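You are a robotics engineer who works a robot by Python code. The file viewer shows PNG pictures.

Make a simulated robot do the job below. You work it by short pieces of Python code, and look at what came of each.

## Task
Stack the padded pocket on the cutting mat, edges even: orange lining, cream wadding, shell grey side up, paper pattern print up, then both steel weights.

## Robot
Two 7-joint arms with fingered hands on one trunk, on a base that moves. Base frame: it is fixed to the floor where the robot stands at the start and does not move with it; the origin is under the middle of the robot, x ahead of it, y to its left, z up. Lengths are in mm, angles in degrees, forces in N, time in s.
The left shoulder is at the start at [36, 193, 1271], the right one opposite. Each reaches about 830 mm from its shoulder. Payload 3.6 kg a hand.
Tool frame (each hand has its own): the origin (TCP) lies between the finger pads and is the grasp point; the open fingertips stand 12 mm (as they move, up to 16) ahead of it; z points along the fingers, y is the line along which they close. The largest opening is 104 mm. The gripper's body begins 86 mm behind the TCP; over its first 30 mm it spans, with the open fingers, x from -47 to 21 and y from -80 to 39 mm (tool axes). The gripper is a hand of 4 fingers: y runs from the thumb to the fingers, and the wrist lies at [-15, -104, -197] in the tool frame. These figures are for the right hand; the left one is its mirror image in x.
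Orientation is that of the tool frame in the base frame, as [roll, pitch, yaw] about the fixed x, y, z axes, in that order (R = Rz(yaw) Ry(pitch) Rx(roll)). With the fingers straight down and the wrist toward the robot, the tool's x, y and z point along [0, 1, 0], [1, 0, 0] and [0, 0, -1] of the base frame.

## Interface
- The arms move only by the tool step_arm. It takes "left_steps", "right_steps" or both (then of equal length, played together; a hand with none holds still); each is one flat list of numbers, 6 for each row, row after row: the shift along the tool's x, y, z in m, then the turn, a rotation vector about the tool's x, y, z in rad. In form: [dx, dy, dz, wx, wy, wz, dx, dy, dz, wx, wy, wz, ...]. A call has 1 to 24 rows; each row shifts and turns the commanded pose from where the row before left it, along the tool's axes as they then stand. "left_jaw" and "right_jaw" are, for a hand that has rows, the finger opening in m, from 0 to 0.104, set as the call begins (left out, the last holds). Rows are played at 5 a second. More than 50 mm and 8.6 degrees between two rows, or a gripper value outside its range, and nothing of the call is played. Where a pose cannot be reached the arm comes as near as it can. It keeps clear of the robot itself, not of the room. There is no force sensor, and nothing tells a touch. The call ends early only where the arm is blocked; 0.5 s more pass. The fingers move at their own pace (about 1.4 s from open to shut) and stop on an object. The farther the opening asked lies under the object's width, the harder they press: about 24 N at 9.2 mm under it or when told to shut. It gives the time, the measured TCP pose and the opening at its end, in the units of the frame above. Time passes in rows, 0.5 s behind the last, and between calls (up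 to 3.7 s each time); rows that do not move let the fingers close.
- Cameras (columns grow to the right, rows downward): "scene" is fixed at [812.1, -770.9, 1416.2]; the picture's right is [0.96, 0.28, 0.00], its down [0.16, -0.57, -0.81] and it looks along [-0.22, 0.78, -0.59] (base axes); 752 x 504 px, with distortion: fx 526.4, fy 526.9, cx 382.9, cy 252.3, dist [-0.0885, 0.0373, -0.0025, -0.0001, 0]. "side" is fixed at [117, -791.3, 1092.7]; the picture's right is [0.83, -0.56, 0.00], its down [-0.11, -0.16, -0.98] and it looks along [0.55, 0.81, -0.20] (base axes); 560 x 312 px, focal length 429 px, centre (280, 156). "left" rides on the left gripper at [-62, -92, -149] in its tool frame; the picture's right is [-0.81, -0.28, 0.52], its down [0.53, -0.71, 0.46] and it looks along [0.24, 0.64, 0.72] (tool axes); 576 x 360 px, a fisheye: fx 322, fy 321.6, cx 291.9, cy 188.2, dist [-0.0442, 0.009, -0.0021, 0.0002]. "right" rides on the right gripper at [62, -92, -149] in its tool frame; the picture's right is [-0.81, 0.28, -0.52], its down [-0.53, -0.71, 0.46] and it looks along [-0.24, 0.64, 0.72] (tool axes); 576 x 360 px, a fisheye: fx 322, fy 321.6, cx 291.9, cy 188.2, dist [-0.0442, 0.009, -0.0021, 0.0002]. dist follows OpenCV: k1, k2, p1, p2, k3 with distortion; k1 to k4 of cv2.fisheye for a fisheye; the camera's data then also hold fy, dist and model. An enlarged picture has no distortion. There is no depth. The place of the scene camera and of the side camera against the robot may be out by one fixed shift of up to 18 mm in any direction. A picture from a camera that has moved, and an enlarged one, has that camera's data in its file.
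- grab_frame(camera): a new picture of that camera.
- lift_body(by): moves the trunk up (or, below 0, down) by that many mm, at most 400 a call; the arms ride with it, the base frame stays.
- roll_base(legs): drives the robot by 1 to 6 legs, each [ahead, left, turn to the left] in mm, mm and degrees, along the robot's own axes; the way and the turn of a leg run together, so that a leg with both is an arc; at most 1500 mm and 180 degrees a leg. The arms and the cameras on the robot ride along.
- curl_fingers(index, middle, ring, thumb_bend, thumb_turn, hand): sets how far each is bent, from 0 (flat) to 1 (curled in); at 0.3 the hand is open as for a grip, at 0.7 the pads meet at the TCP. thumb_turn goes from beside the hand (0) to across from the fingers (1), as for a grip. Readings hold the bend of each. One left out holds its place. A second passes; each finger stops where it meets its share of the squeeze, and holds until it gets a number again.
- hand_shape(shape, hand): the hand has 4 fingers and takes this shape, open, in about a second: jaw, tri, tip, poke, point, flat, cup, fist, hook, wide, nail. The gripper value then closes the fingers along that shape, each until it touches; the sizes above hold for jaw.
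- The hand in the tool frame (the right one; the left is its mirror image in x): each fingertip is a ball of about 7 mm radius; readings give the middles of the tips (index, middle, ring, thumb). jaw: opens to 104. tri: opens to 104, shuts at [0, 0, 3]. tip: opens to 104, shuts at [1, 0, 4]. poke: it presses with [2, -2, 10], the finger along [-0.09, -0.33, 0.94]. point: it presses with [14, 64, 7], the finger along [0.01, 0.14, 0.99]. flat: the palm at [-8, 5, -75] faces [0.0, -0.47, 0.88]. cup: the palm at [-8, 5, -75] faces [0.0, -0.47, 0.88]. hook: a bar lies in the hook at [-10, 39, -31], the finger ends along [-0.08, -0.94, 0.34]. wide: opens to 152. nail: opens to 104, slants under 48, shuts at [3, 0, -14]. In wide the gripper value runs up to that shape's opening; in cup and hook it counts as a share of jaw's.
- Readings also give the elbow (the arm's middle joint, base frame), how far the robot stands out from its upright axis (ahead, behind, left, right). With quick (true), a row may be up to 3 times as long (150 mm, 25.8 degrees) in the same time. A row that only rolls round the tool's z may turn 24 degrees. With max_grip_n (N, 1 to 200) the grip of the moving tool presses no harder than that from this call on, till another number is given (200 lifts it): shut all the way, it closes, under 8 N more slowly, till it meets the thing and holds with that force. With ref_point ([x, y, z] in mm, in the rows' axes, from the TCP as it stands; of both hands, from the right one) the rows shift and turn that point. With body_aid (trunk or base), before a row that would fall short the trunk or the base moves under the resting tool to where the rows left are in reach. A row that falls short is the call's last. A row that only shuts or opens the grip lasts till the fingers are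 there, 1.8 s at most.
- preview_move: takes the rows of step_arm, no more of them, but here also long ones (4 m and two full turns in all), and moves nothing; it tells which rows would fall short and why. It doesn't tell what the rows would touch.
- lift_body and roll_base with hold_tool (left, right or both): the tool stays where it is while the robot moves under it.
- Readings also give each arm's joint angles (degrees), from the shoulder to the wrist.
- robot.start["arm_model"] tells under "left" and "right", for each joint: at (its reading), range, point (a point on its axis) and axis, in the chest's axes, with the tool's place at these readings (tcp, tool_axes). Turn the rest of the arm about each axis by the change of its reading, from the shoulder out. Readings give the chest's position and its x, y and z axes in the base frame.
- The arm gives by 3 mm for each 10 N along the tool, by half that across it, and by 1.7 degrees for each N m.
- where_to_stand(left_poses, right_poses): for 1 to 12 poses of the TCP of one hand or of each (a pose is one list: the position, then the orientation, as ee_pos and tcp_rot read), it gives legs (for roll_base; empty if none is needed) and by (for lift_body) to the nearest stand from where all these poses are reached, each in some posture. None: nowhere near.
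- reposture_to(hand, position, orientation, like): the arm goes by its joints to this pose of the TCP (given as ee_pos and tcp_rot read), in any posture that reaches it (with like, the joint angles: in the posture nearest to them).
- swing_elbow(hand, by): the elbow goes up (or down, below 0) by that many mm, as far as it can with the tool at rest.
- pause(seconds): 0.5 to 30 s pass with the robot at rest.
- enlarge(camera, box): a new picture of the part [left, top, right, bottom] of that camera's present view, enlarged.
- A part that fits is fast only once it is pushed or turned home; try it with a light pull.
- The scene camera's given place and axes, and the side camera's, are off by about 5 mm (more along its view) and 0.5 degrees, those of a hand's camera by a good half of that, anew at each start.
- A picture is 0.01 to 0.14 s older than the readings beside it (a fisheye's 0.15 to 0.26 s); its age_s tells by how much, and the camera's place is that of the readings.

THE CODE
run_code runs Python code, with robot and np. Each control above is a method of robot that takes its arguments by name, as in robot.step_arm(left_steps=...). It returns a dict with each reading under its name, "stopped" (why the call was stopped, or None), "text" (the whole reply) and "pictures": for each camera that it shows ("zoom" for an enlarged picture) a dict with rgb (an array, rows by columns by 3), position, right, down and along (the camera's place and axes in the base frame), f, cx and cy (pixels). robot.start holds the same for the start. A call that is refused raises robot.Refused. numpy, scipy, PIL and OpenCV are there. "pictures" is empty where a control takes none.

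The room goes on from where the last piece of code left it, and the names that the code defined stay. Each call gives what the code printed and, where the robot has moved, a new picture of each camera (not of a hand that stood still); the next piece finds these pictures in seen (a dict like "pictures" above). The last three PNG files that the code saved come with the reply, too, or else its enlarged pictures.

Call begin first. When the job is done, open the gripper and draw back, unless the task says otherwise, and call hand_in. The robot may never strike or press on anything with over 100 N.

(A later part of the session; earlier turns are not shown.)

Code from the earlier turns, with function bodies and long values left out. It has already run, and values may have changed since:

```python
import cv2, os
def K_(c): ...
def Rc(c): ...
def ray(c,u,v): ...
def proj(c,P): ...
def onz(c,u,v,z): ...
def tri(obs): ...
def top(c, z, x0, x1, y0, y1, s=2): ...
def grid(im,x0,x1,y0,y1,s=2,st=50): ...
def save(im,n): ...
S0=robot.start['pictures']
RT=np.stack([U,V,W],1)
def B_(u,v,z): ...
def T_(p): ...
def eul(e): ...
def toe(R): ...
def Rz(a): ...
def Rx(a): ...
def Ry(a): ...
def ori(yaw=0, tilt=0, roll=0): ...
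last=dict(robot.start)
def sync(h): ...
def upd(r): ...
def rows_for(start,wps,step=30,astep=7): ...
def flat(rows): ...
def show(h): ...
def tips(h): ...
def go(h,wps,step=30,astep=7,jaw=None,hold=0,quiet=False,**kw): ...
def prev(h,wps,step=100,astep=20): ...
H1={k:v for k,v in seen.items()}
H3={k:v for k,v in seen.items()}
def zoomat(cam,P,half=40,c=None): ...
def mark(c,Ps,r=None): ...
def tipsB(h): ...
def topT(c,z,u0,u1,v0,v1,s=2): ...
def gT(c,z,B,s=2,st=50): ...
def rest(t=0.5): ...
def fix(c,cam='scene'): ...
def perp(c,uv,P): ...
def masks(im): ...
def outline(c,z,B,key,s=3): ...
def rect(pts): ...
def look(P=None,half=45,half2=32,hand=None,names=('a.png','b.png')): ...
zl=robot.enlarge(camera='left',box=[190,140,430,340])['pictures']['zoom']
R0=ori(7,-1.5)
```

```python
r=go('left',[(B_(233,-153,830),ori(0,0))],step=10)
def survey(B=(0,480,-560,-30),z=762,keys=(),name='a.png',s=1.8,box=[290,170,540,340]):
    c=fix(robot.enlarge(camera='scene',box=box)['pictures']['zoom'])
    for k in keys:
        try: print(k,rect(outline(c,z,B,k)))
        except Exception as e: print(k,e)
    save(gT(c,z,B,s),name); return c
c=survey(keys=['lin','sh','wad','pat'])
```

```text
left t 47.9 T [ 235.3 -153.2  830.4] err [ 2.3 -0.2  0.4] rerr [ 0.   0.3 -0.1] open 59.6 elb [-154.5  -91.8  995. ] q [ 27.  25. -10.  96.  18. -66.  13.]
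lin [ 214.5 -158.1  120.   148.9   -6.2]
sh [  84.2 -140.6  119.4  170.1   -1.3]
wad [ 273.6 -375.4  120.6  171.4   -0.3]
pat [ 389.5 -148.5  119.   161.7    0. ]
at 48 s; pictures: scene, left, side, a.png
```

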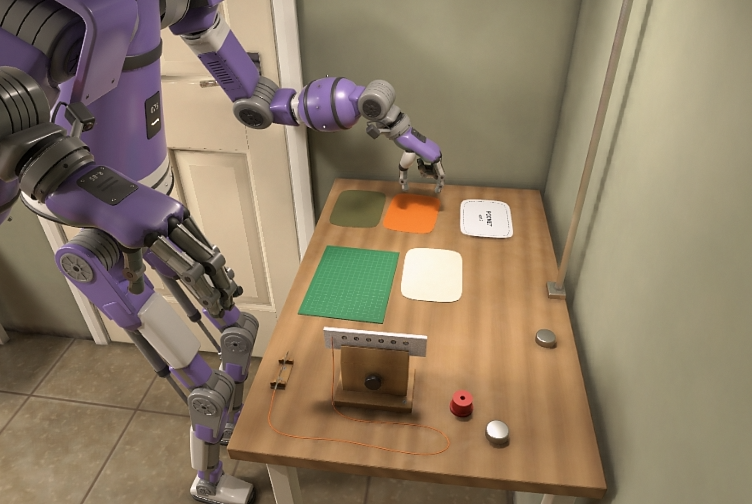

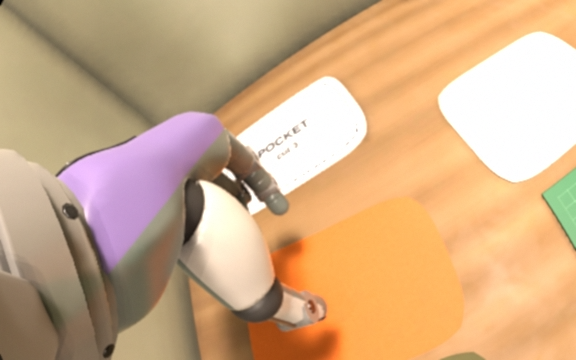

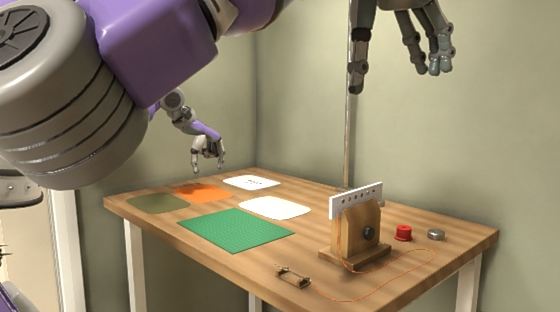

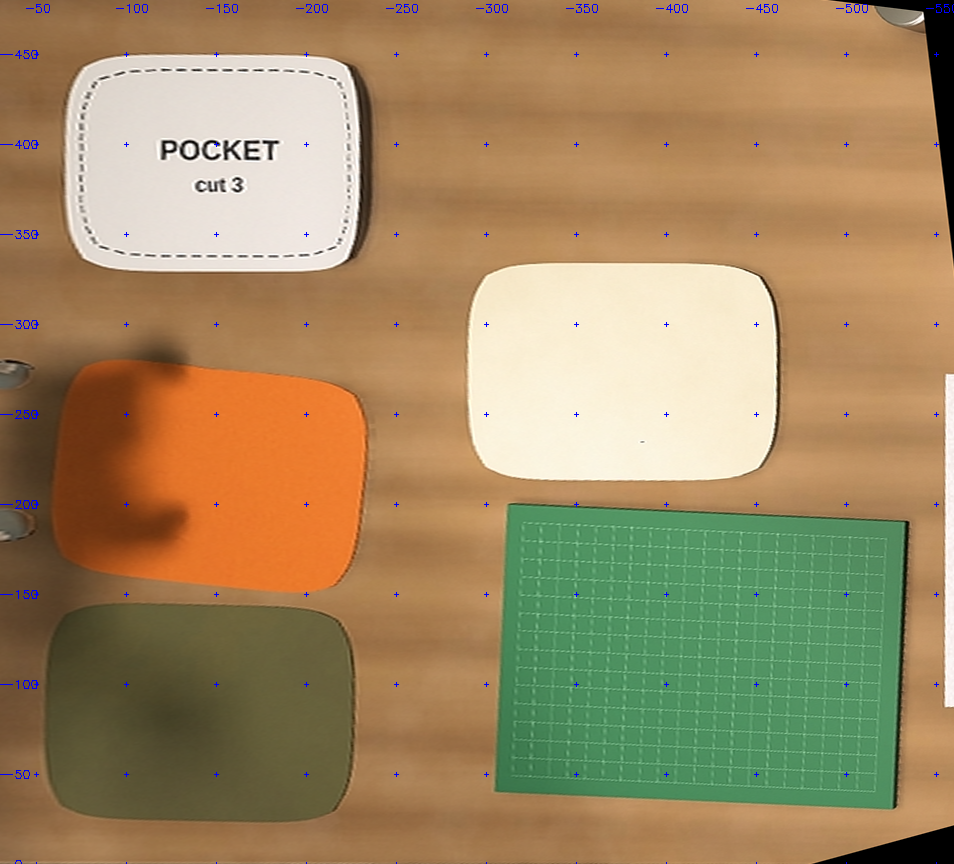

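```python
R0=ori(-6,0.9)
r=go('left',[(B_(215,-147,780),R0)],step=15,jaw=56,hold=3)
print(tips('left')[[0,3]])
r=go('left',[(B_(215,-147,769.5),R0)],step=2,hold=2)
print(tips('left')[[0,3]])
Pz=B_(215,-147,765)
za,zb=look(Pz,half=36,half2=24,names=('a.png','b.png'))
r=go('left',[],jaw=36,hold=3)
print(tips('left')[[0,3]])
za,zb=look(Pz,half=36,half2=24,names=('c.png','b.png'))
```

```text
STOPPED: stopped in row 5 (left hand): the arm was blocked; the commanded pose is now the measured one
t: 50.0
left_ee_pos: [597.5, 275.1, 798.8]
left_tcp_rot: [179.2, 0.5, 94.6]
left_opening: 56.1
left_shape: tip
left_bend: [0.48, 0.93, 0.95, 0.48, 1.0]
left_fingertips: [[-0.3, 34.7, 4.0], [9.4, -3.6, -47.3], [24.4, -6.5, -54.8], [-0.5, -35.6, 2.3]]
left_joint angles: [23.6, 22.6, -7.8, 92.6, 21.4, -58.7, 4.1]
left_elbow: [198.4, 268.0, 987.2]
right_ee_pos: [515.2, -442.3, 1090.6]
right_tcp_rot: [169.9, 0.0, 89.3]
right_opening: 103.7
right_shape: jaw
right_bend: [0.3, 0.3, 0.3, 0.3, 0.97]
right_fingertips: [[6.6, 58.0, 3.2], [-10.7, 58.9, 3.6], [-27.7, 59.1, 0.2], [0.5, -58.2, 1.8]]
right_joint angles: [-15.0, 42.2, 63.8, 138.2, 63.2, -85.3, 10.8]
right_elbow: [154.9, -479.3, 1083.4]
left joints allow a turn about the tool's z of: [110.0, -150.0]
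trunk travel left (down, up): [-494.0, 42.0]
robot x, y, heading: [151.6, -53.7, 9.4]
stands out: [548.0, 260.0, 373.0, 509.0]
chest position: [167.5, -53.6, 1275.4]
chest axes: [[0.9465, 0.1555, -0.2828], [-0.1619, 0.9868, 0.0007], [0.2791, 0.0451, 0.9592]]
stopped in row 5 (left hand): the arm was blocked; the commanded pose is now the measured one
left t 50.0 T [ 225.5 -156.   798.8] err [0. 0. 0.] rerr [0. 0. 0.] open 56.1 elb [-169.6  -99.2  987.2] q [ 24.  23.  -8.  93.  21. -59.   4.]
Traceback (most recent call last):
  File "code22", line 3, in <module>
    r=go('left',[(B_(215,-147,780),R0)],step=15,jaw=56,hold=3)
  File "code7", line 52, in go
    print(r['text']); sync(h); show(h); raise RuntimeError('stopped')
                                        ^^^^^^^^^^^^^^^^^^^^^^^^^^^^^
RuntimeError: stopped
at 50 s; pictures: scene, left, side
```

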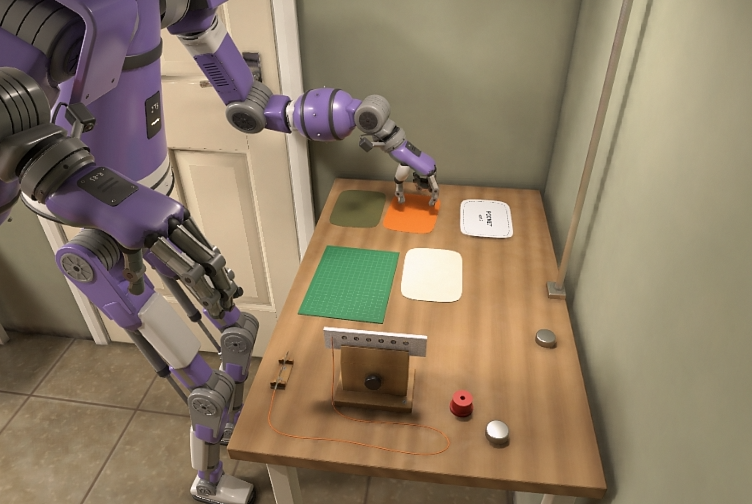

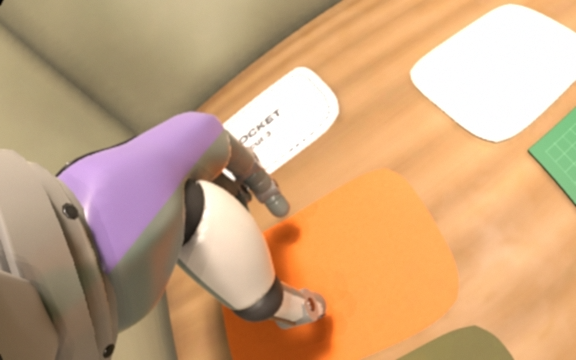

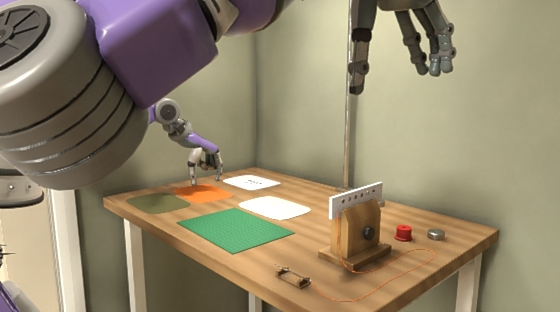

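```python
z1=robot.enlarge(camera='scene',box=[170,20,350,170])['pictures']['zoom']
c=fix(S0['scene'])
def onv(c,u,v,vv):
    d=RT.T@ray(c,u,v); o=T_(c['position']); return o+d*(vv-o[1])/d[1]
for uv in [(203,83),(252,55),(252,110),(280,100),(303,100)]:
    print(uv,onv(c,*uv,15),onv(c,*uv,-40))
save(cv2.resize(H3['scene']['rgb'][0:170,150:350],None,fx=3,fy=3,interpolation=cv2.INTER_CUBIC),'a.png')
save(z1['rgb'],'b.png')
save(cv2.resize(H1['scene']['rgb'][0:170,150:350],None,fx=3,fy=3,interpolation=cv2.INTER_CUBIC),'c.png')
```

```text
(203, 83) [-329.1   15.  1003.3] [-302.2  -40.  1022.1]
(252, 55) [-190.6   15.  1075.1] [-169.9  -40.  1090.6]
(252, 110) [-210.1   15.   936.8] [-188.6  -40.   958.5]
(280, 100) [-133.2   15.   965.6] [-115.1  -40.   986.1]
(303, 100) [-74.1  15.  967.8] [-58.6 -40.  988.1]
at 50 s; pictures: a.png, b.png, c.png
```

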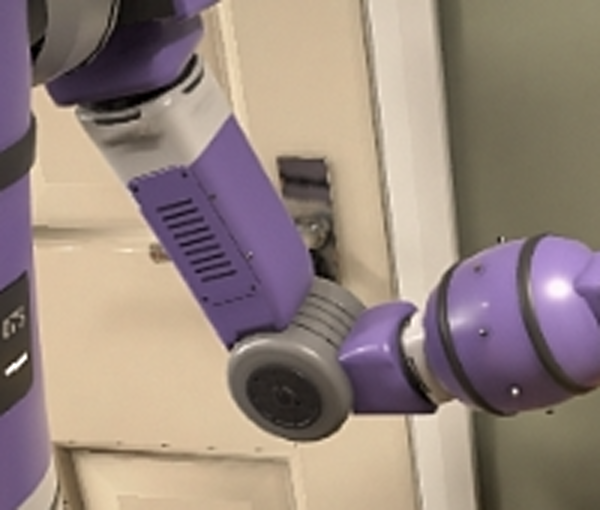

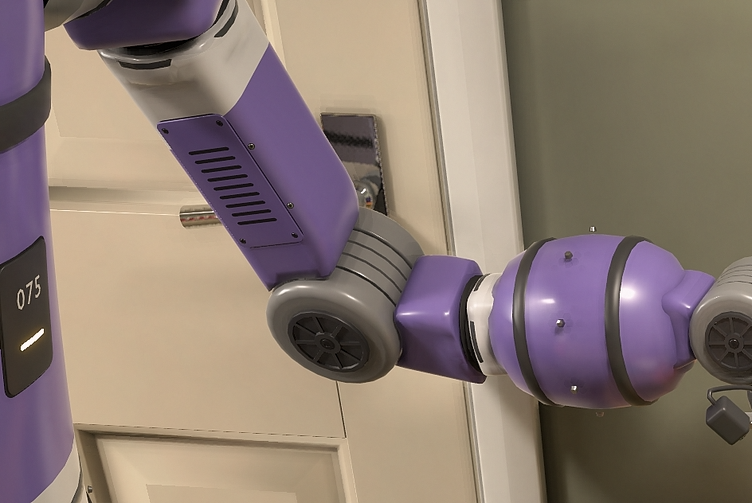

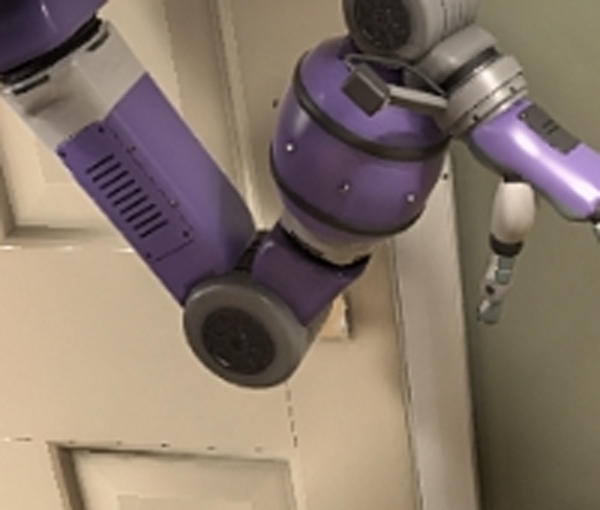

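```python
r=go('left',[(B_(245,-215,815),None)],step=12)
r=upd(robot.roll_base(legs=[[0,-60,0]])); sync('left'); sync('right'); show('left'); show('right')
r=upd(robot.swing_elbow(hand='left',by=-15)); sync('left'); show('left'); print(last['stands out'])
z1=robot.enlarge(camera='scene',box=[170,20,350,170])['pictures']['zoom']
```

```text
left t 51.6 T [ 245.1 -214.9  816.5] err [0.1 0.1 1.5] rerr [-0.   0.1  0. ] open 56.1 elb [-142.  -134.7  982. ] q [ 28.  16. -12.  93.  13. -64.   9.]
left t 53.2 T [ 244.9 -276.6  814.7] err [0. 0. 0.] rerr [0. 0. 0.] open 56.1 elb [-145.1 -193.   981.3] q [ 28.  16. -12.  93.  14. -64.   9.]
right t 53.2 T [  29.7 -911.8 1091. ] err [0. 0. 0.] rerr [0. 0. 0.] open 103.7 elb [-334.  -893.  1083.4] q [-15.  42.  64. 138.  63. -85.  11.]
left t 54.1 T [ 245.1 -276.3  814.8] err [0. 0. 0.] rerr [0. 0. 0.] open 56.1 elb [-148.2 -250.4  973.8] q [ 27.   6.  -1.  93.   9. -66.  -4.]
[568.0, 260.0, 286.0, 509.0]
at 54 s; pictures: scene, right, left, side, 086_zoom.png
```

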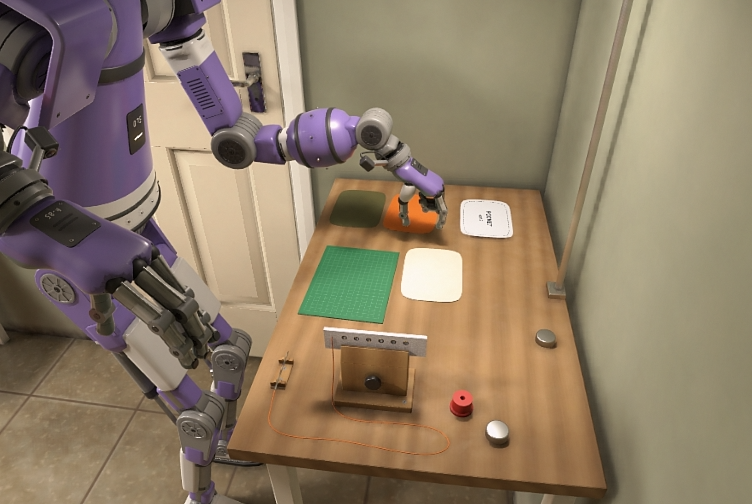

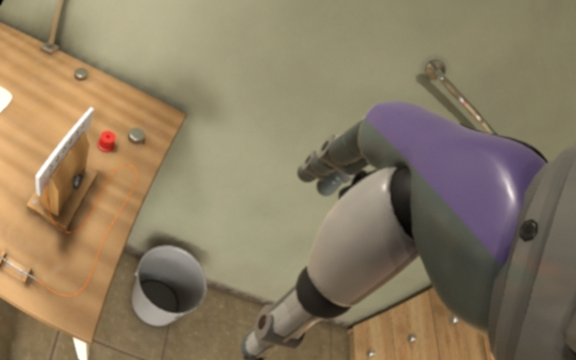

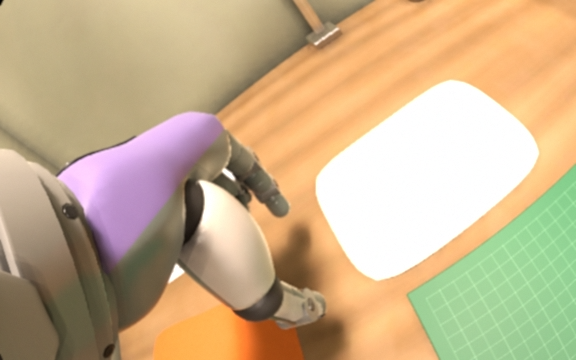

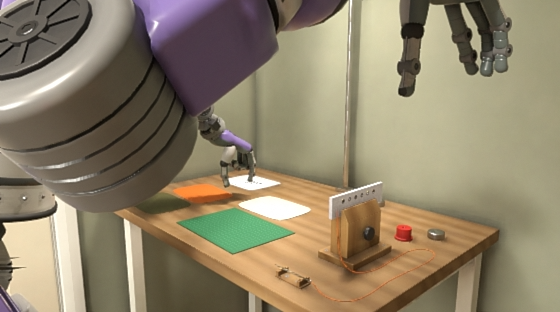

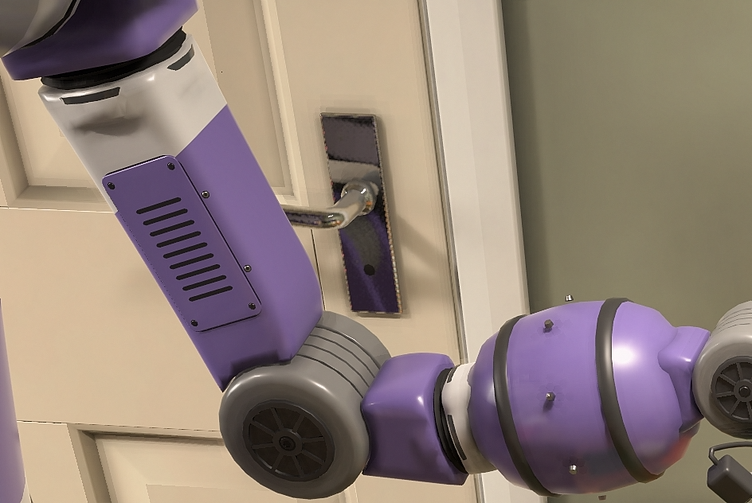

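```python
r=go('right',[(B_(30,-880,1130),None)])
R0=ori(-6,0.9)
r=go('left',[(B_(230,-200,800),R0)],step=15)
r=go('left',[(B_(215,-147,782),R0)],step=15,hold=1)
assert T_(last['left_elbow'])[1]<-135
print(tips('left')[[0,3]])
r=go('left',[(B_(215,-147,769.5),R0)],step=2,hold=2)
print(tips('left')[[0,3]])
Pz=B_(215,-147,765)
za,zb=look(Pz,half=36,half2=24,names=('a.png','b.png'))
r=go('left',[],jaw=36,hold=3)
print(tips('left')[[0,3]])
za,zb=look(Pz,half=36,half2=24,names=('c.png','b.png'))
```

```text
right t 54.9 T [  28.8 -879.2 1130.8] err [-1.2  0.8  0.8] rerr [-0.  -0.1  0.1] open 103.7 elb [-308.9 -918.4 1101.7] q [-12.  49.  66. 144.  67. -92.  21.]
left t 56.5 T [ 230.4 -197.1  798.3] err [ 0.4  2.9 -1.7] rerr [ 0.2  0.2 -0.2] open 56.1 elb [-166.3 -181.8  980.4] q [ 24.  18.  -0.  91.  22. -61.  -6.]
left t 57.9 T [ 215.9 -144.6  782.7] err [0.9 2.4 0.7] rerr [ 0.2  0.1 -0.3] open 56.1 elb [-175.8 -154.3  990.1] q [ 22.  23.   3.  86.  30. -56. -12.]
[[ 250.4 -148.3  779.1]
 [ 180.4 -141.5  780. ]]
left t 59.8 T [ 215.9 -147.6  772.5] err [ 0.9 -0.6  3. ] rerr [ 0.3  0.  -0.2] open 56.7 elb [-174.3 -156.6  987.4] q [ 22.  23.   3.  84.  30. -55. -13.]
[[ 250.4 -151.4  768.9]
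 [ 178.7 -143.8  769.1]]
left t 61.1 T [ 217.2 -146.8  769.9] err [2.2 0.2 0.4] rerr [ 0.3  0.  -0.2] open 27.3 elb [-177.1 -155.8  986. ] q [ 22.  23.   3.  84.  30. -54. -13.]
[[ 225.  -149.8  770.5]
 [ 207.2 -147.1  770.1]]
at 61 s; pictures: scene, right, left, side, a.png, c.png, b.png
```

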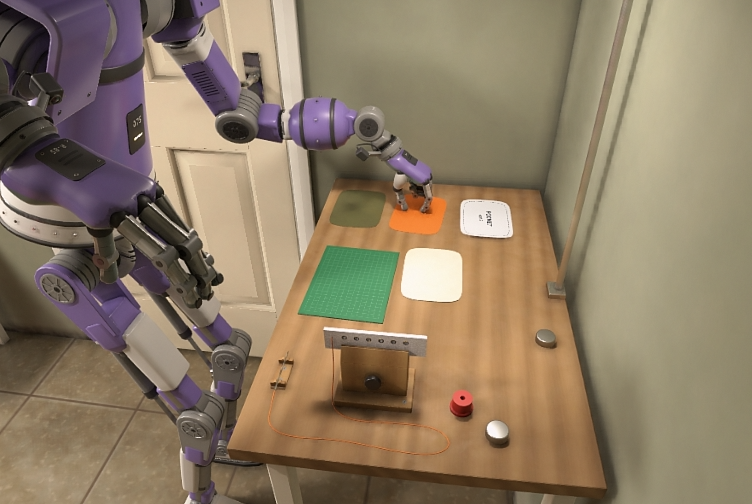

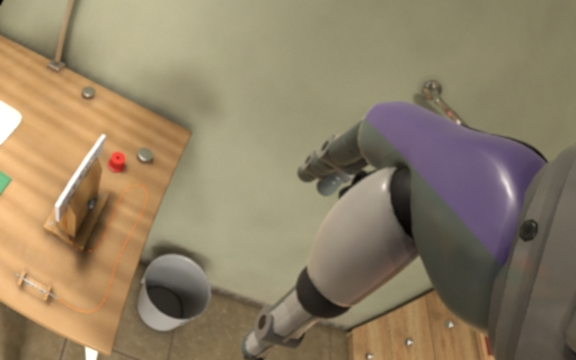

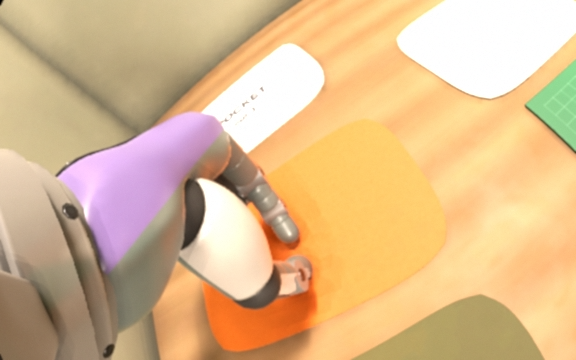

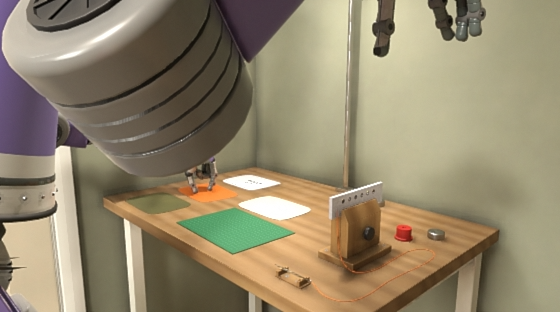

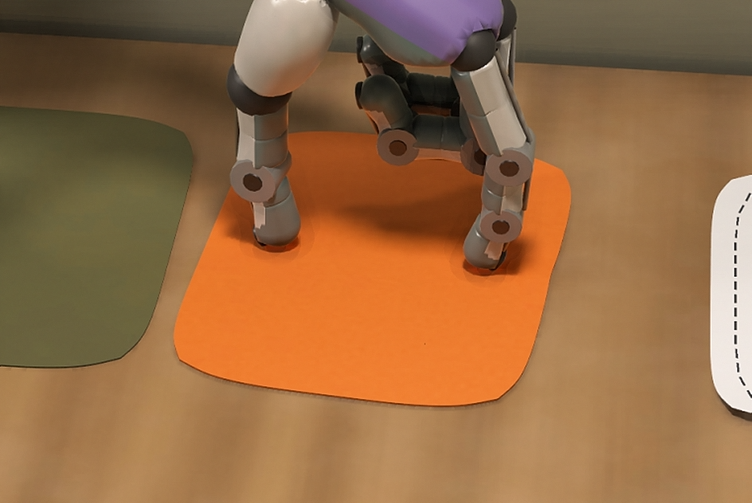

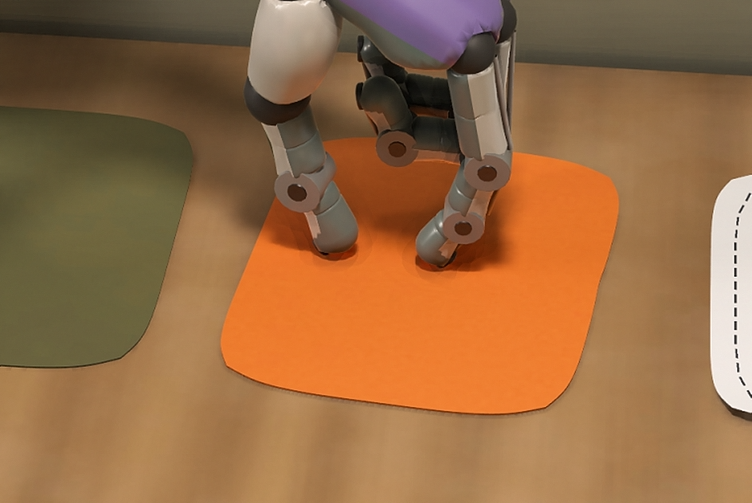

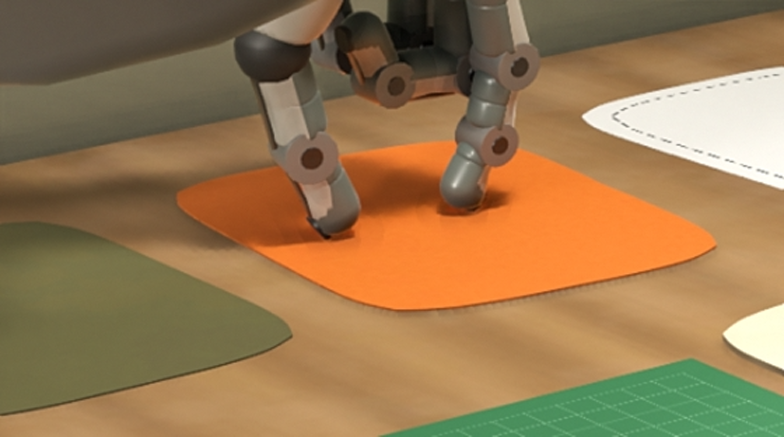

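```python
r=go('left',[(B_(215,-147,800),R0)],step=10)
r=go('left',[(B_(225,-220,830),ori(0,0))],step=20,jaw=56)
c=survey(keys=['lin','sh'])
prev('left',[(B_(230,-170,830),ori(84,0)),(B_(230,-160,770),ori(84,0))])
prev('left',[(B_(230,-230,830),ori(-90,0)),(B_(230,-215,770),ori(-90,0))])
```

```text
left t 62.6 T [ 214.8 -144.4  799.7] err [-0.2  2.6 -0.3] rerr [0.1 0.1 0.1] open 34.4 elb [-177.1 -148.4  991.3] q [ 22.  24.   3.  90.  31. -59. -11.]
left t 63.9 T [ 225.2 -220.4  830.9] err [ 0.2 -0.4  0.9] rerr [ 0.  -0.1 -0. ] open 57.7 elb [-162.1 -195.7  975.1] q [ 24.  16.  -1.  99.  14. -69.   4.]
lin [ 221.  -147.5  119.7  171.3   -5.9]
sh [  84.4 -140.6  119.4  170.4   -1.4]
every row is in reach
left fingertips at the last pose, as now bent (base frame): [[601.0, 308.0, 766.0], [595.0, 269.0, 818.0], [578.0, 265.0, 826.0], [605.0, 237.0, 766.0]]
every row is in reach
left fingertips at the last pose, as now bent (base frame): [[617.0, 185.0, 766.0], [619.0, 224.0, 818.0], [635.0, 230.0, 826.0], [606.0, 255.0, 766.0]]
at 64 s; pictures: scene, left, side, a.png
```

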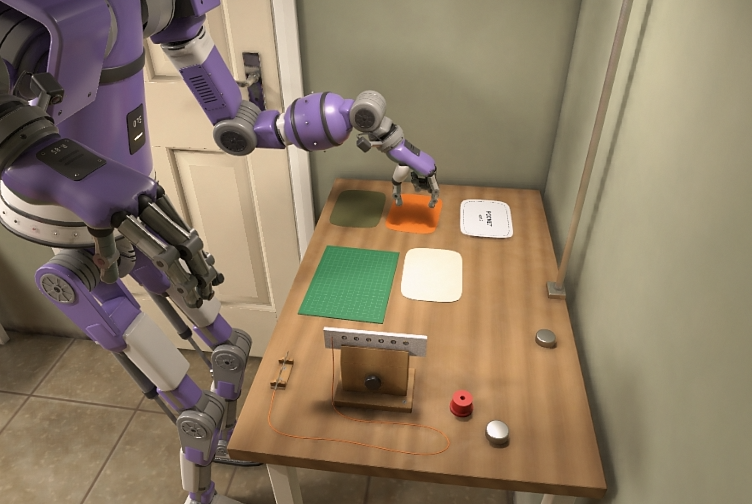

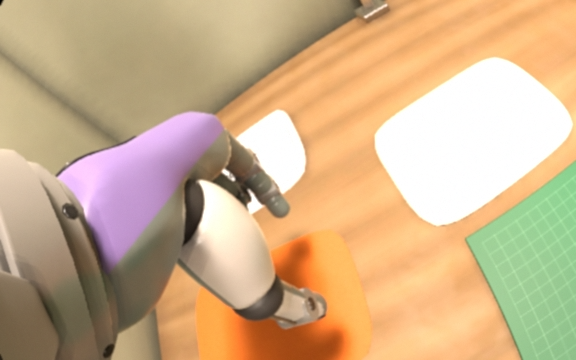

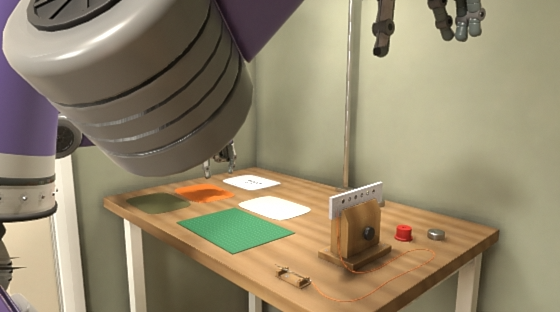

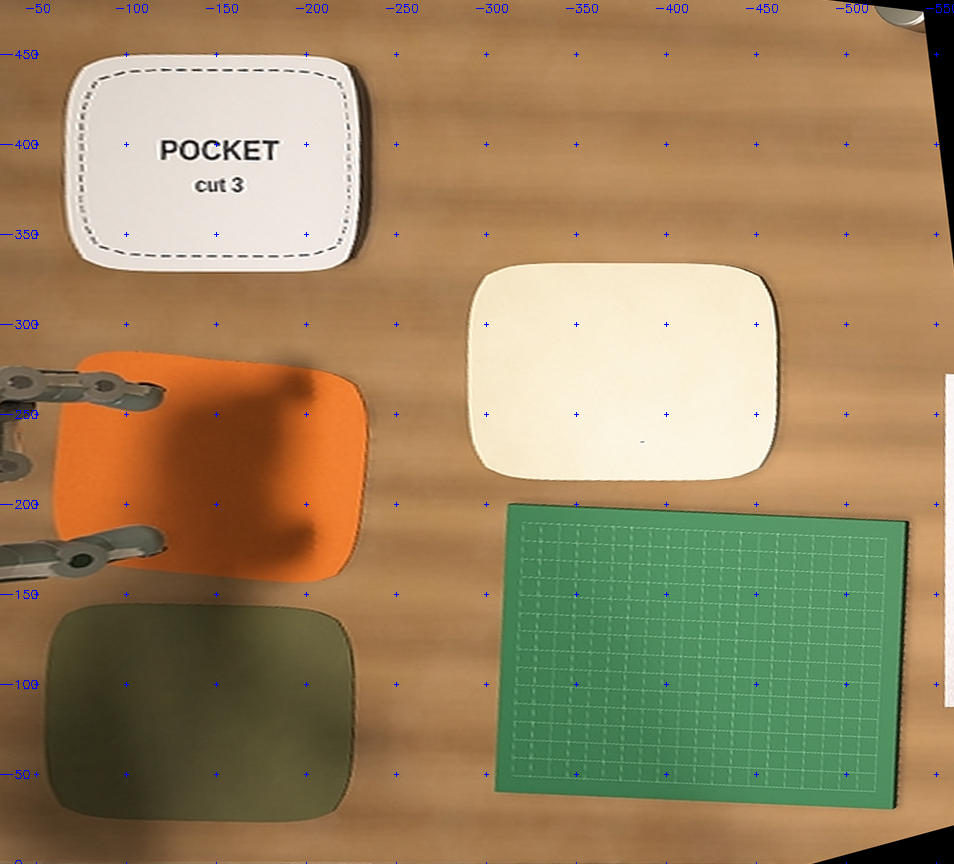

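```python
def guard():
    e=T_(last['left_elbow']); assert e[1]<-130 , e
for y in (28,56,84):
    r=go('left',[(B_(223,-190,830),ori(y,0))]); guard()
R0=ori(84,0.9)
r=go('left',[(B_(221,-150,784),R0)],step=15,jaw=70,hold=2); guard()
print(tips('left')[[0,3]])
Pz=B_(221,-147,765)
za,zb=look(Pz,half=36,half2=24)
```

```text
left t 65.2 T [ 224.2 -188.   831. ] err [1.2 2.  1. ] rerr [-0.1 -0.2  0.1] open 57.7 elb [-163.  -211.9  973. ] q [ 25.  12.  -2.  99.  -6. -74.  32.]
left t 66.5 T [ 224.3 -188.5  830.6] err [1.3 1.5 0.6] rerr [-0.2 -0.2  0.1] open 57.7 elb [-127.2 -218.5  979.4] q [ 31.  12. -11.  93. -19. -89.  63.]
left t 67.6 T [ 224.3 -187.   829.5] err [ 1.3  3.  -0.5] rerr [-0.2  0.  -0.4] open 57.7 elb [ -90.3 -252.1  992.6] q [  39.    6.  -10.   81.  -29. -101.   85.]
left t 69.0 T [ 222.3 -148.1  783.7] err [ 1.3  1.9 -0.3] rerr [ 0.2  0.1 -0.1] open 74.6 elb [ -91.6 -224.5  994.4] q [ 38.  10. -10.  73. -24. -93.  89.]
[[ 226.6 -106.8  780.2]
 [ 217.3 -191.   778.7]]
at 69 s; pictures: scene, left, side, a.png, b.png
```

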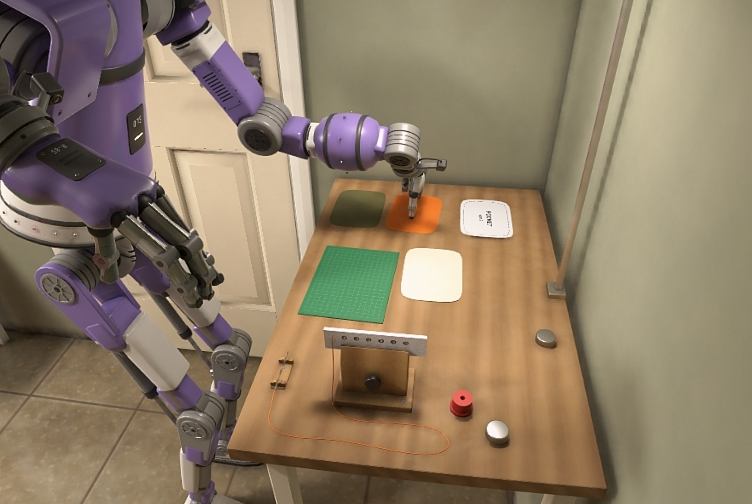

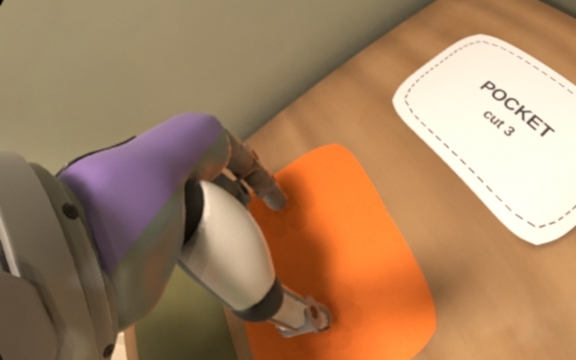

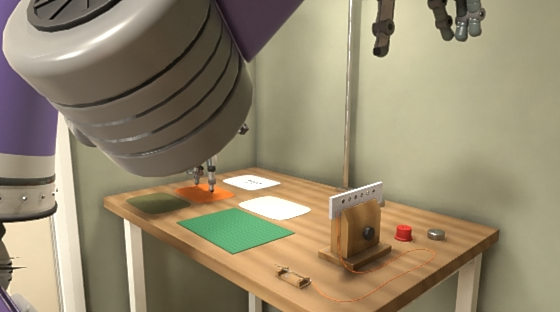

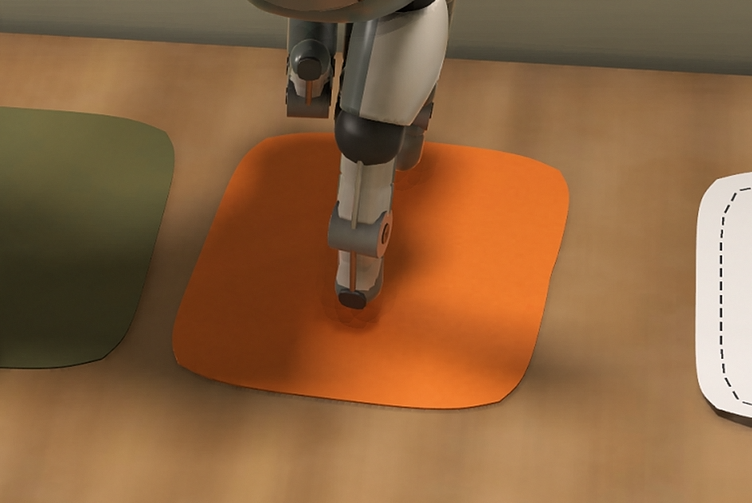

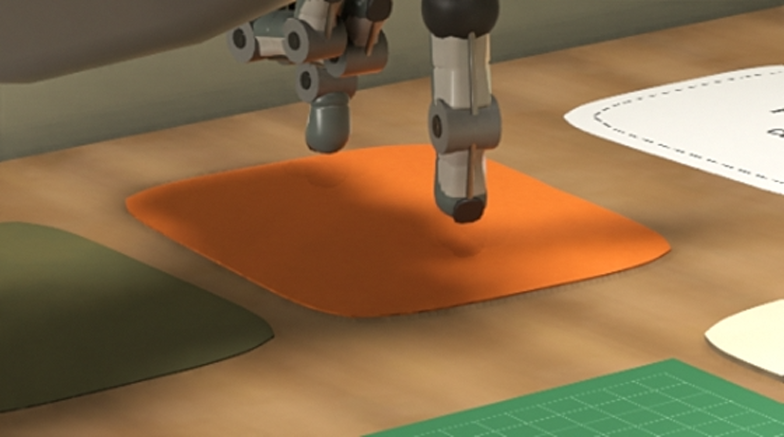

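```python
R0=ori(84,0.5)
r=go('left',[(B_(221,-150,769.8),R0)],step=2,hold=2)
print(tips('left')[[0,3]])
r=go('left',[],jaw=50,hold=3)
print(tips('left')[[0,3]])
za,zb=look(Pz,half=36,half2=24)
zl=robot.enlarge(camera='left',box=[200,120,460,360])['pictures']['zoom'];save(zl['rgb'],'c.png')
```

```text
left t 71.5 T [ 221.5 -149.5  772.7] err [0.5 0.5 2.9] rerr [ 0.1 -0.2 -0.1] open 62.9 elb [ -87.3 -218.3  997.3] q [ 39.  12. -14.  70. -21. -91.  92.]
[[ 225.5 -113.5  768.5]
 [ 217.4 -188.9  769.5]]
left t 72.8 T [ 220.7 -149.   770.6] err [-0.3  1.   0.8] rerr [-0.3  0.  -0.1] open 17.9 elb [ -90.9 -221.7  999.4] q [ 39.  12. -14.  70. -22. -91.  92.]
[[ 223.2 -139.   767.8]
 [ 219.2 -161.6  769.8]]
at 73 s; pictures: scene, left, side, a.png, b.png, c.png
```

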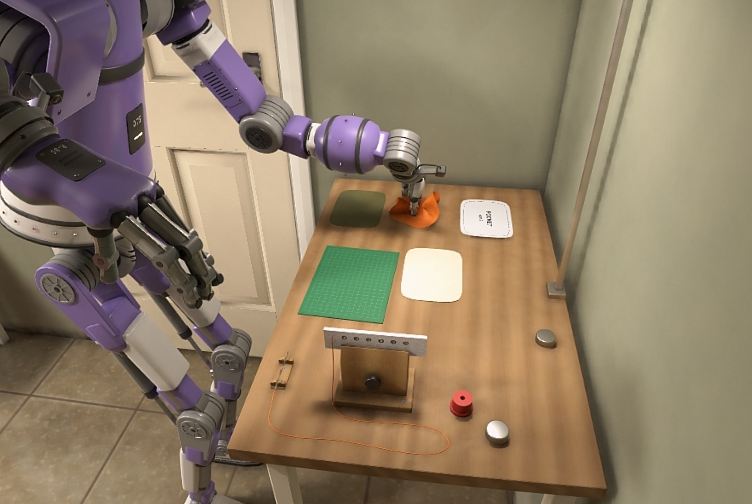

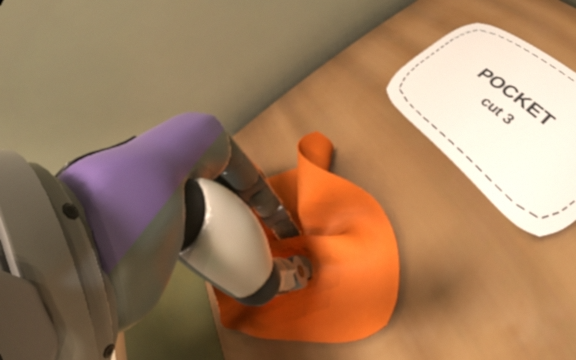

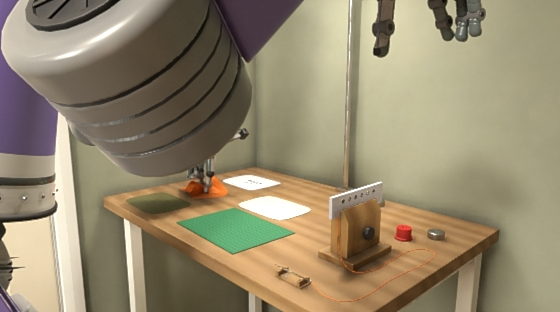

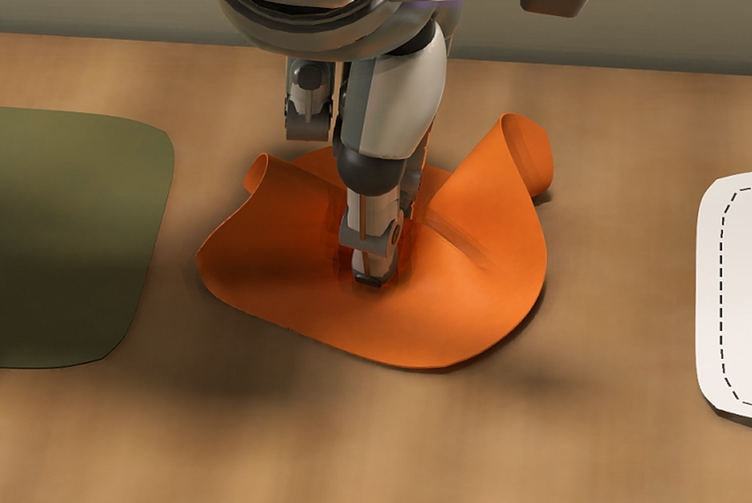

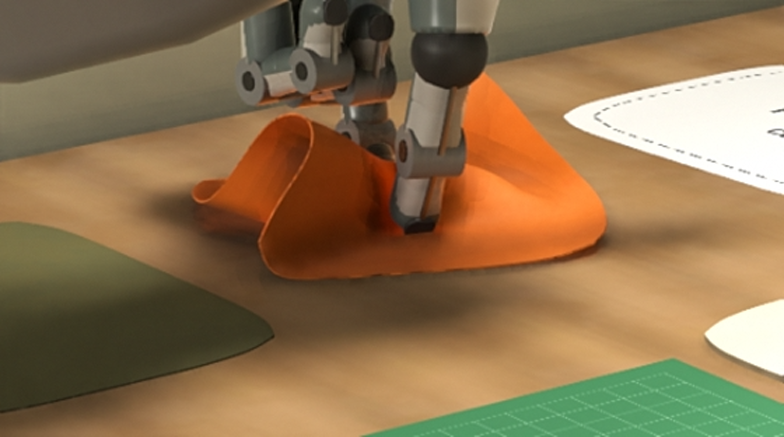

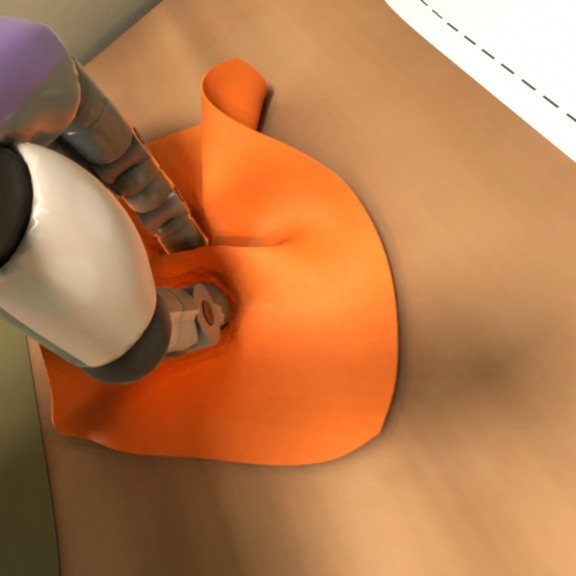

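```python
print(last['left_opening'])
r=go('left',[],jaw=0,hold=4)
print(tips('left')[[0,3]])
r=go('left',[(B_(221,-150,790),R0)],step=4)
r=go('left',[(B_(221,-160,860),R0)],step=10,hold=3)
print(tips('left')[[0,3]])
za,zb=look(B_(221,-160,820),half=45,half2=34)
zl=robot.enlarge(camera='left',box=[200,120,460,360])['pictures']['zoom'];save(zl['rgb'],'c.png')
```

```text
17.9
left t 74.6 T [ 220.6 -148.9  770.9] err [-0.4  1.1  1.1] rerr [-0.3  0.  -0.1] open 8.6 elb [ -87.9 -218.   997. ] q [ 39.  12. -14.  70. -22. -91.  92.]
[[ 223.6 -142.   768.5]
 [ 220.8 -157.2  769.9]]
left t 76.2 T [ 222.3 -148.2  789.2] err [ 1.3  1.8 -0.8] rerr [-0.3  0.1 -0.1] open 8.4 elb [ -90.6 -214.9  999.3] q [ 39.  12. -13.  74. -22. -94.  90.]
left t 78.4 T [ 220.4 -159.7  860.5] err [-0.6  0.3  0.5] rerr [-0.3  0.1 -0.1] open 8.4 elb [ -84.7 -211.2 1001.8] q [  40.   14.  -14.   86.  -21. -107.   85.]
[[ 223.3 -152.8  858.1]
 [ 220.5 -168.   859.5]]
at 80 s; pictures: scene, left, side, a.png, b.png, c.png
```

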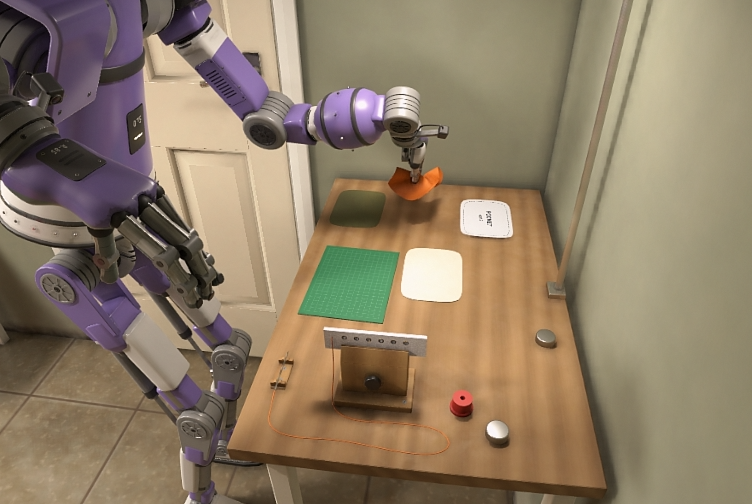

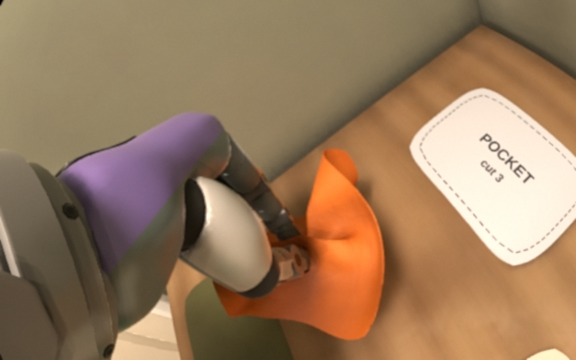

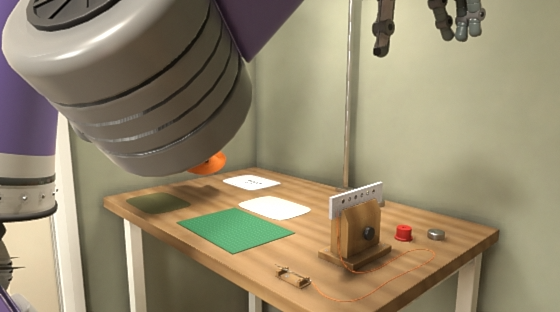

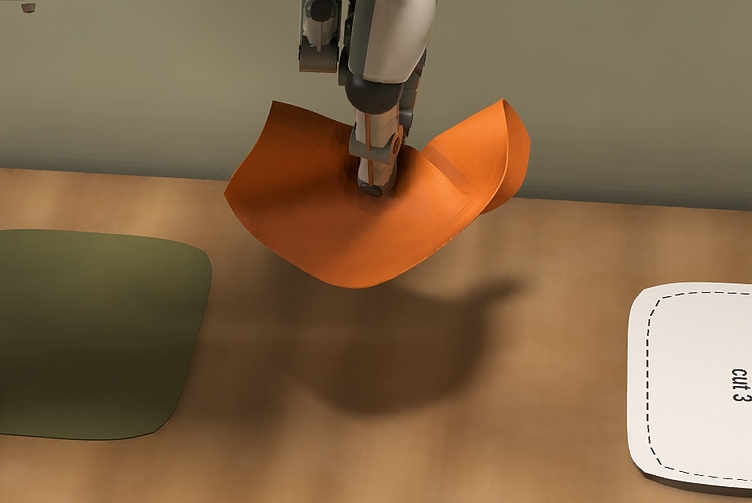

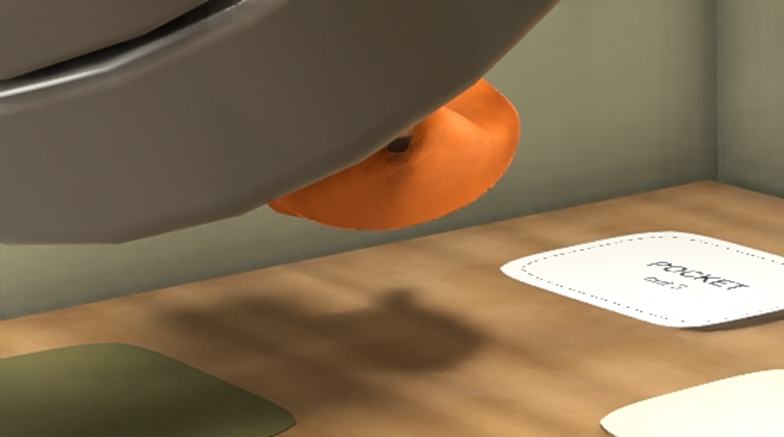

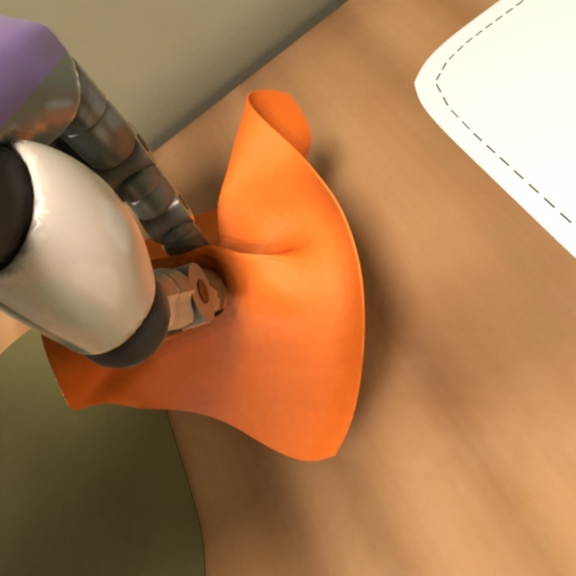

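```python
R1=ori(87.4,0.5)
wp=[(B_(200,-260,845),R1),(B_(116,-421.5,835),R1)]
prev('left',wp+[(B_(116,-421.5,772),R1)])
```

```text
every row is in reach
left fingertips at the last pose, as now bent (base frame): [[534.0, 4.0, 770.0], [524.0, -7.0, 831.0], [508.0, -11.0, 838.0], [534.0, -11.0, 771.0]]
at 84 s; pictures: scene, side
```

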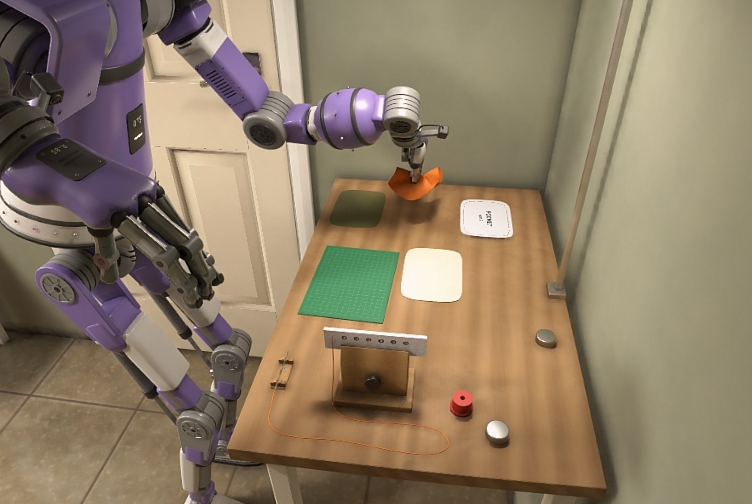

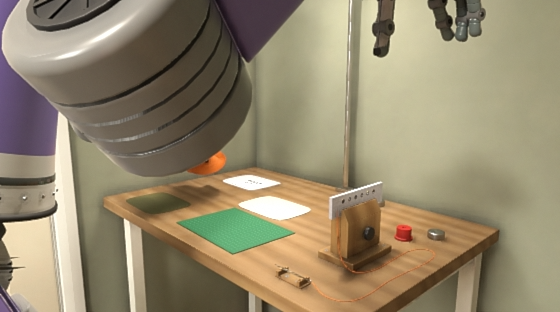

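```python
r=go('left',wp,step=20); guard()
r=go('left',[(B_(116,-421.5,800),R1)],step=7,hold=2)
Pm=B_(116,-421.5,770)
za,zb=look(Pm,half=50,half2=38)
zl=robot.enlarge(camera='left',box=[200,120,460,360])['pictures']['zoom'];save(zl['rgb'],'c.png')
```

```text
left t 93.8 T [ 115.6 -420.   834.7] err [-0.4  1.5 -0.3] rerr [-0.2 -0.2 -0.3] open 8.4 elb [  45.5 -262.6 1133.5] q [  81.    9. -104.   87.   60. -110.  173.]
left t 95.4 T [ 116.4 -419.6  799.8] err [ 0.4  1.9 -0.2] rerr [-0.1 -0.1 -0.2] open 8.4 elb [  40.8 -266.8 1114.4] q [  78.    7. -106.   81.   57. -106.  171.]
at 96 s; pictures: scene, left, side, a.png, b.png, c.png
```

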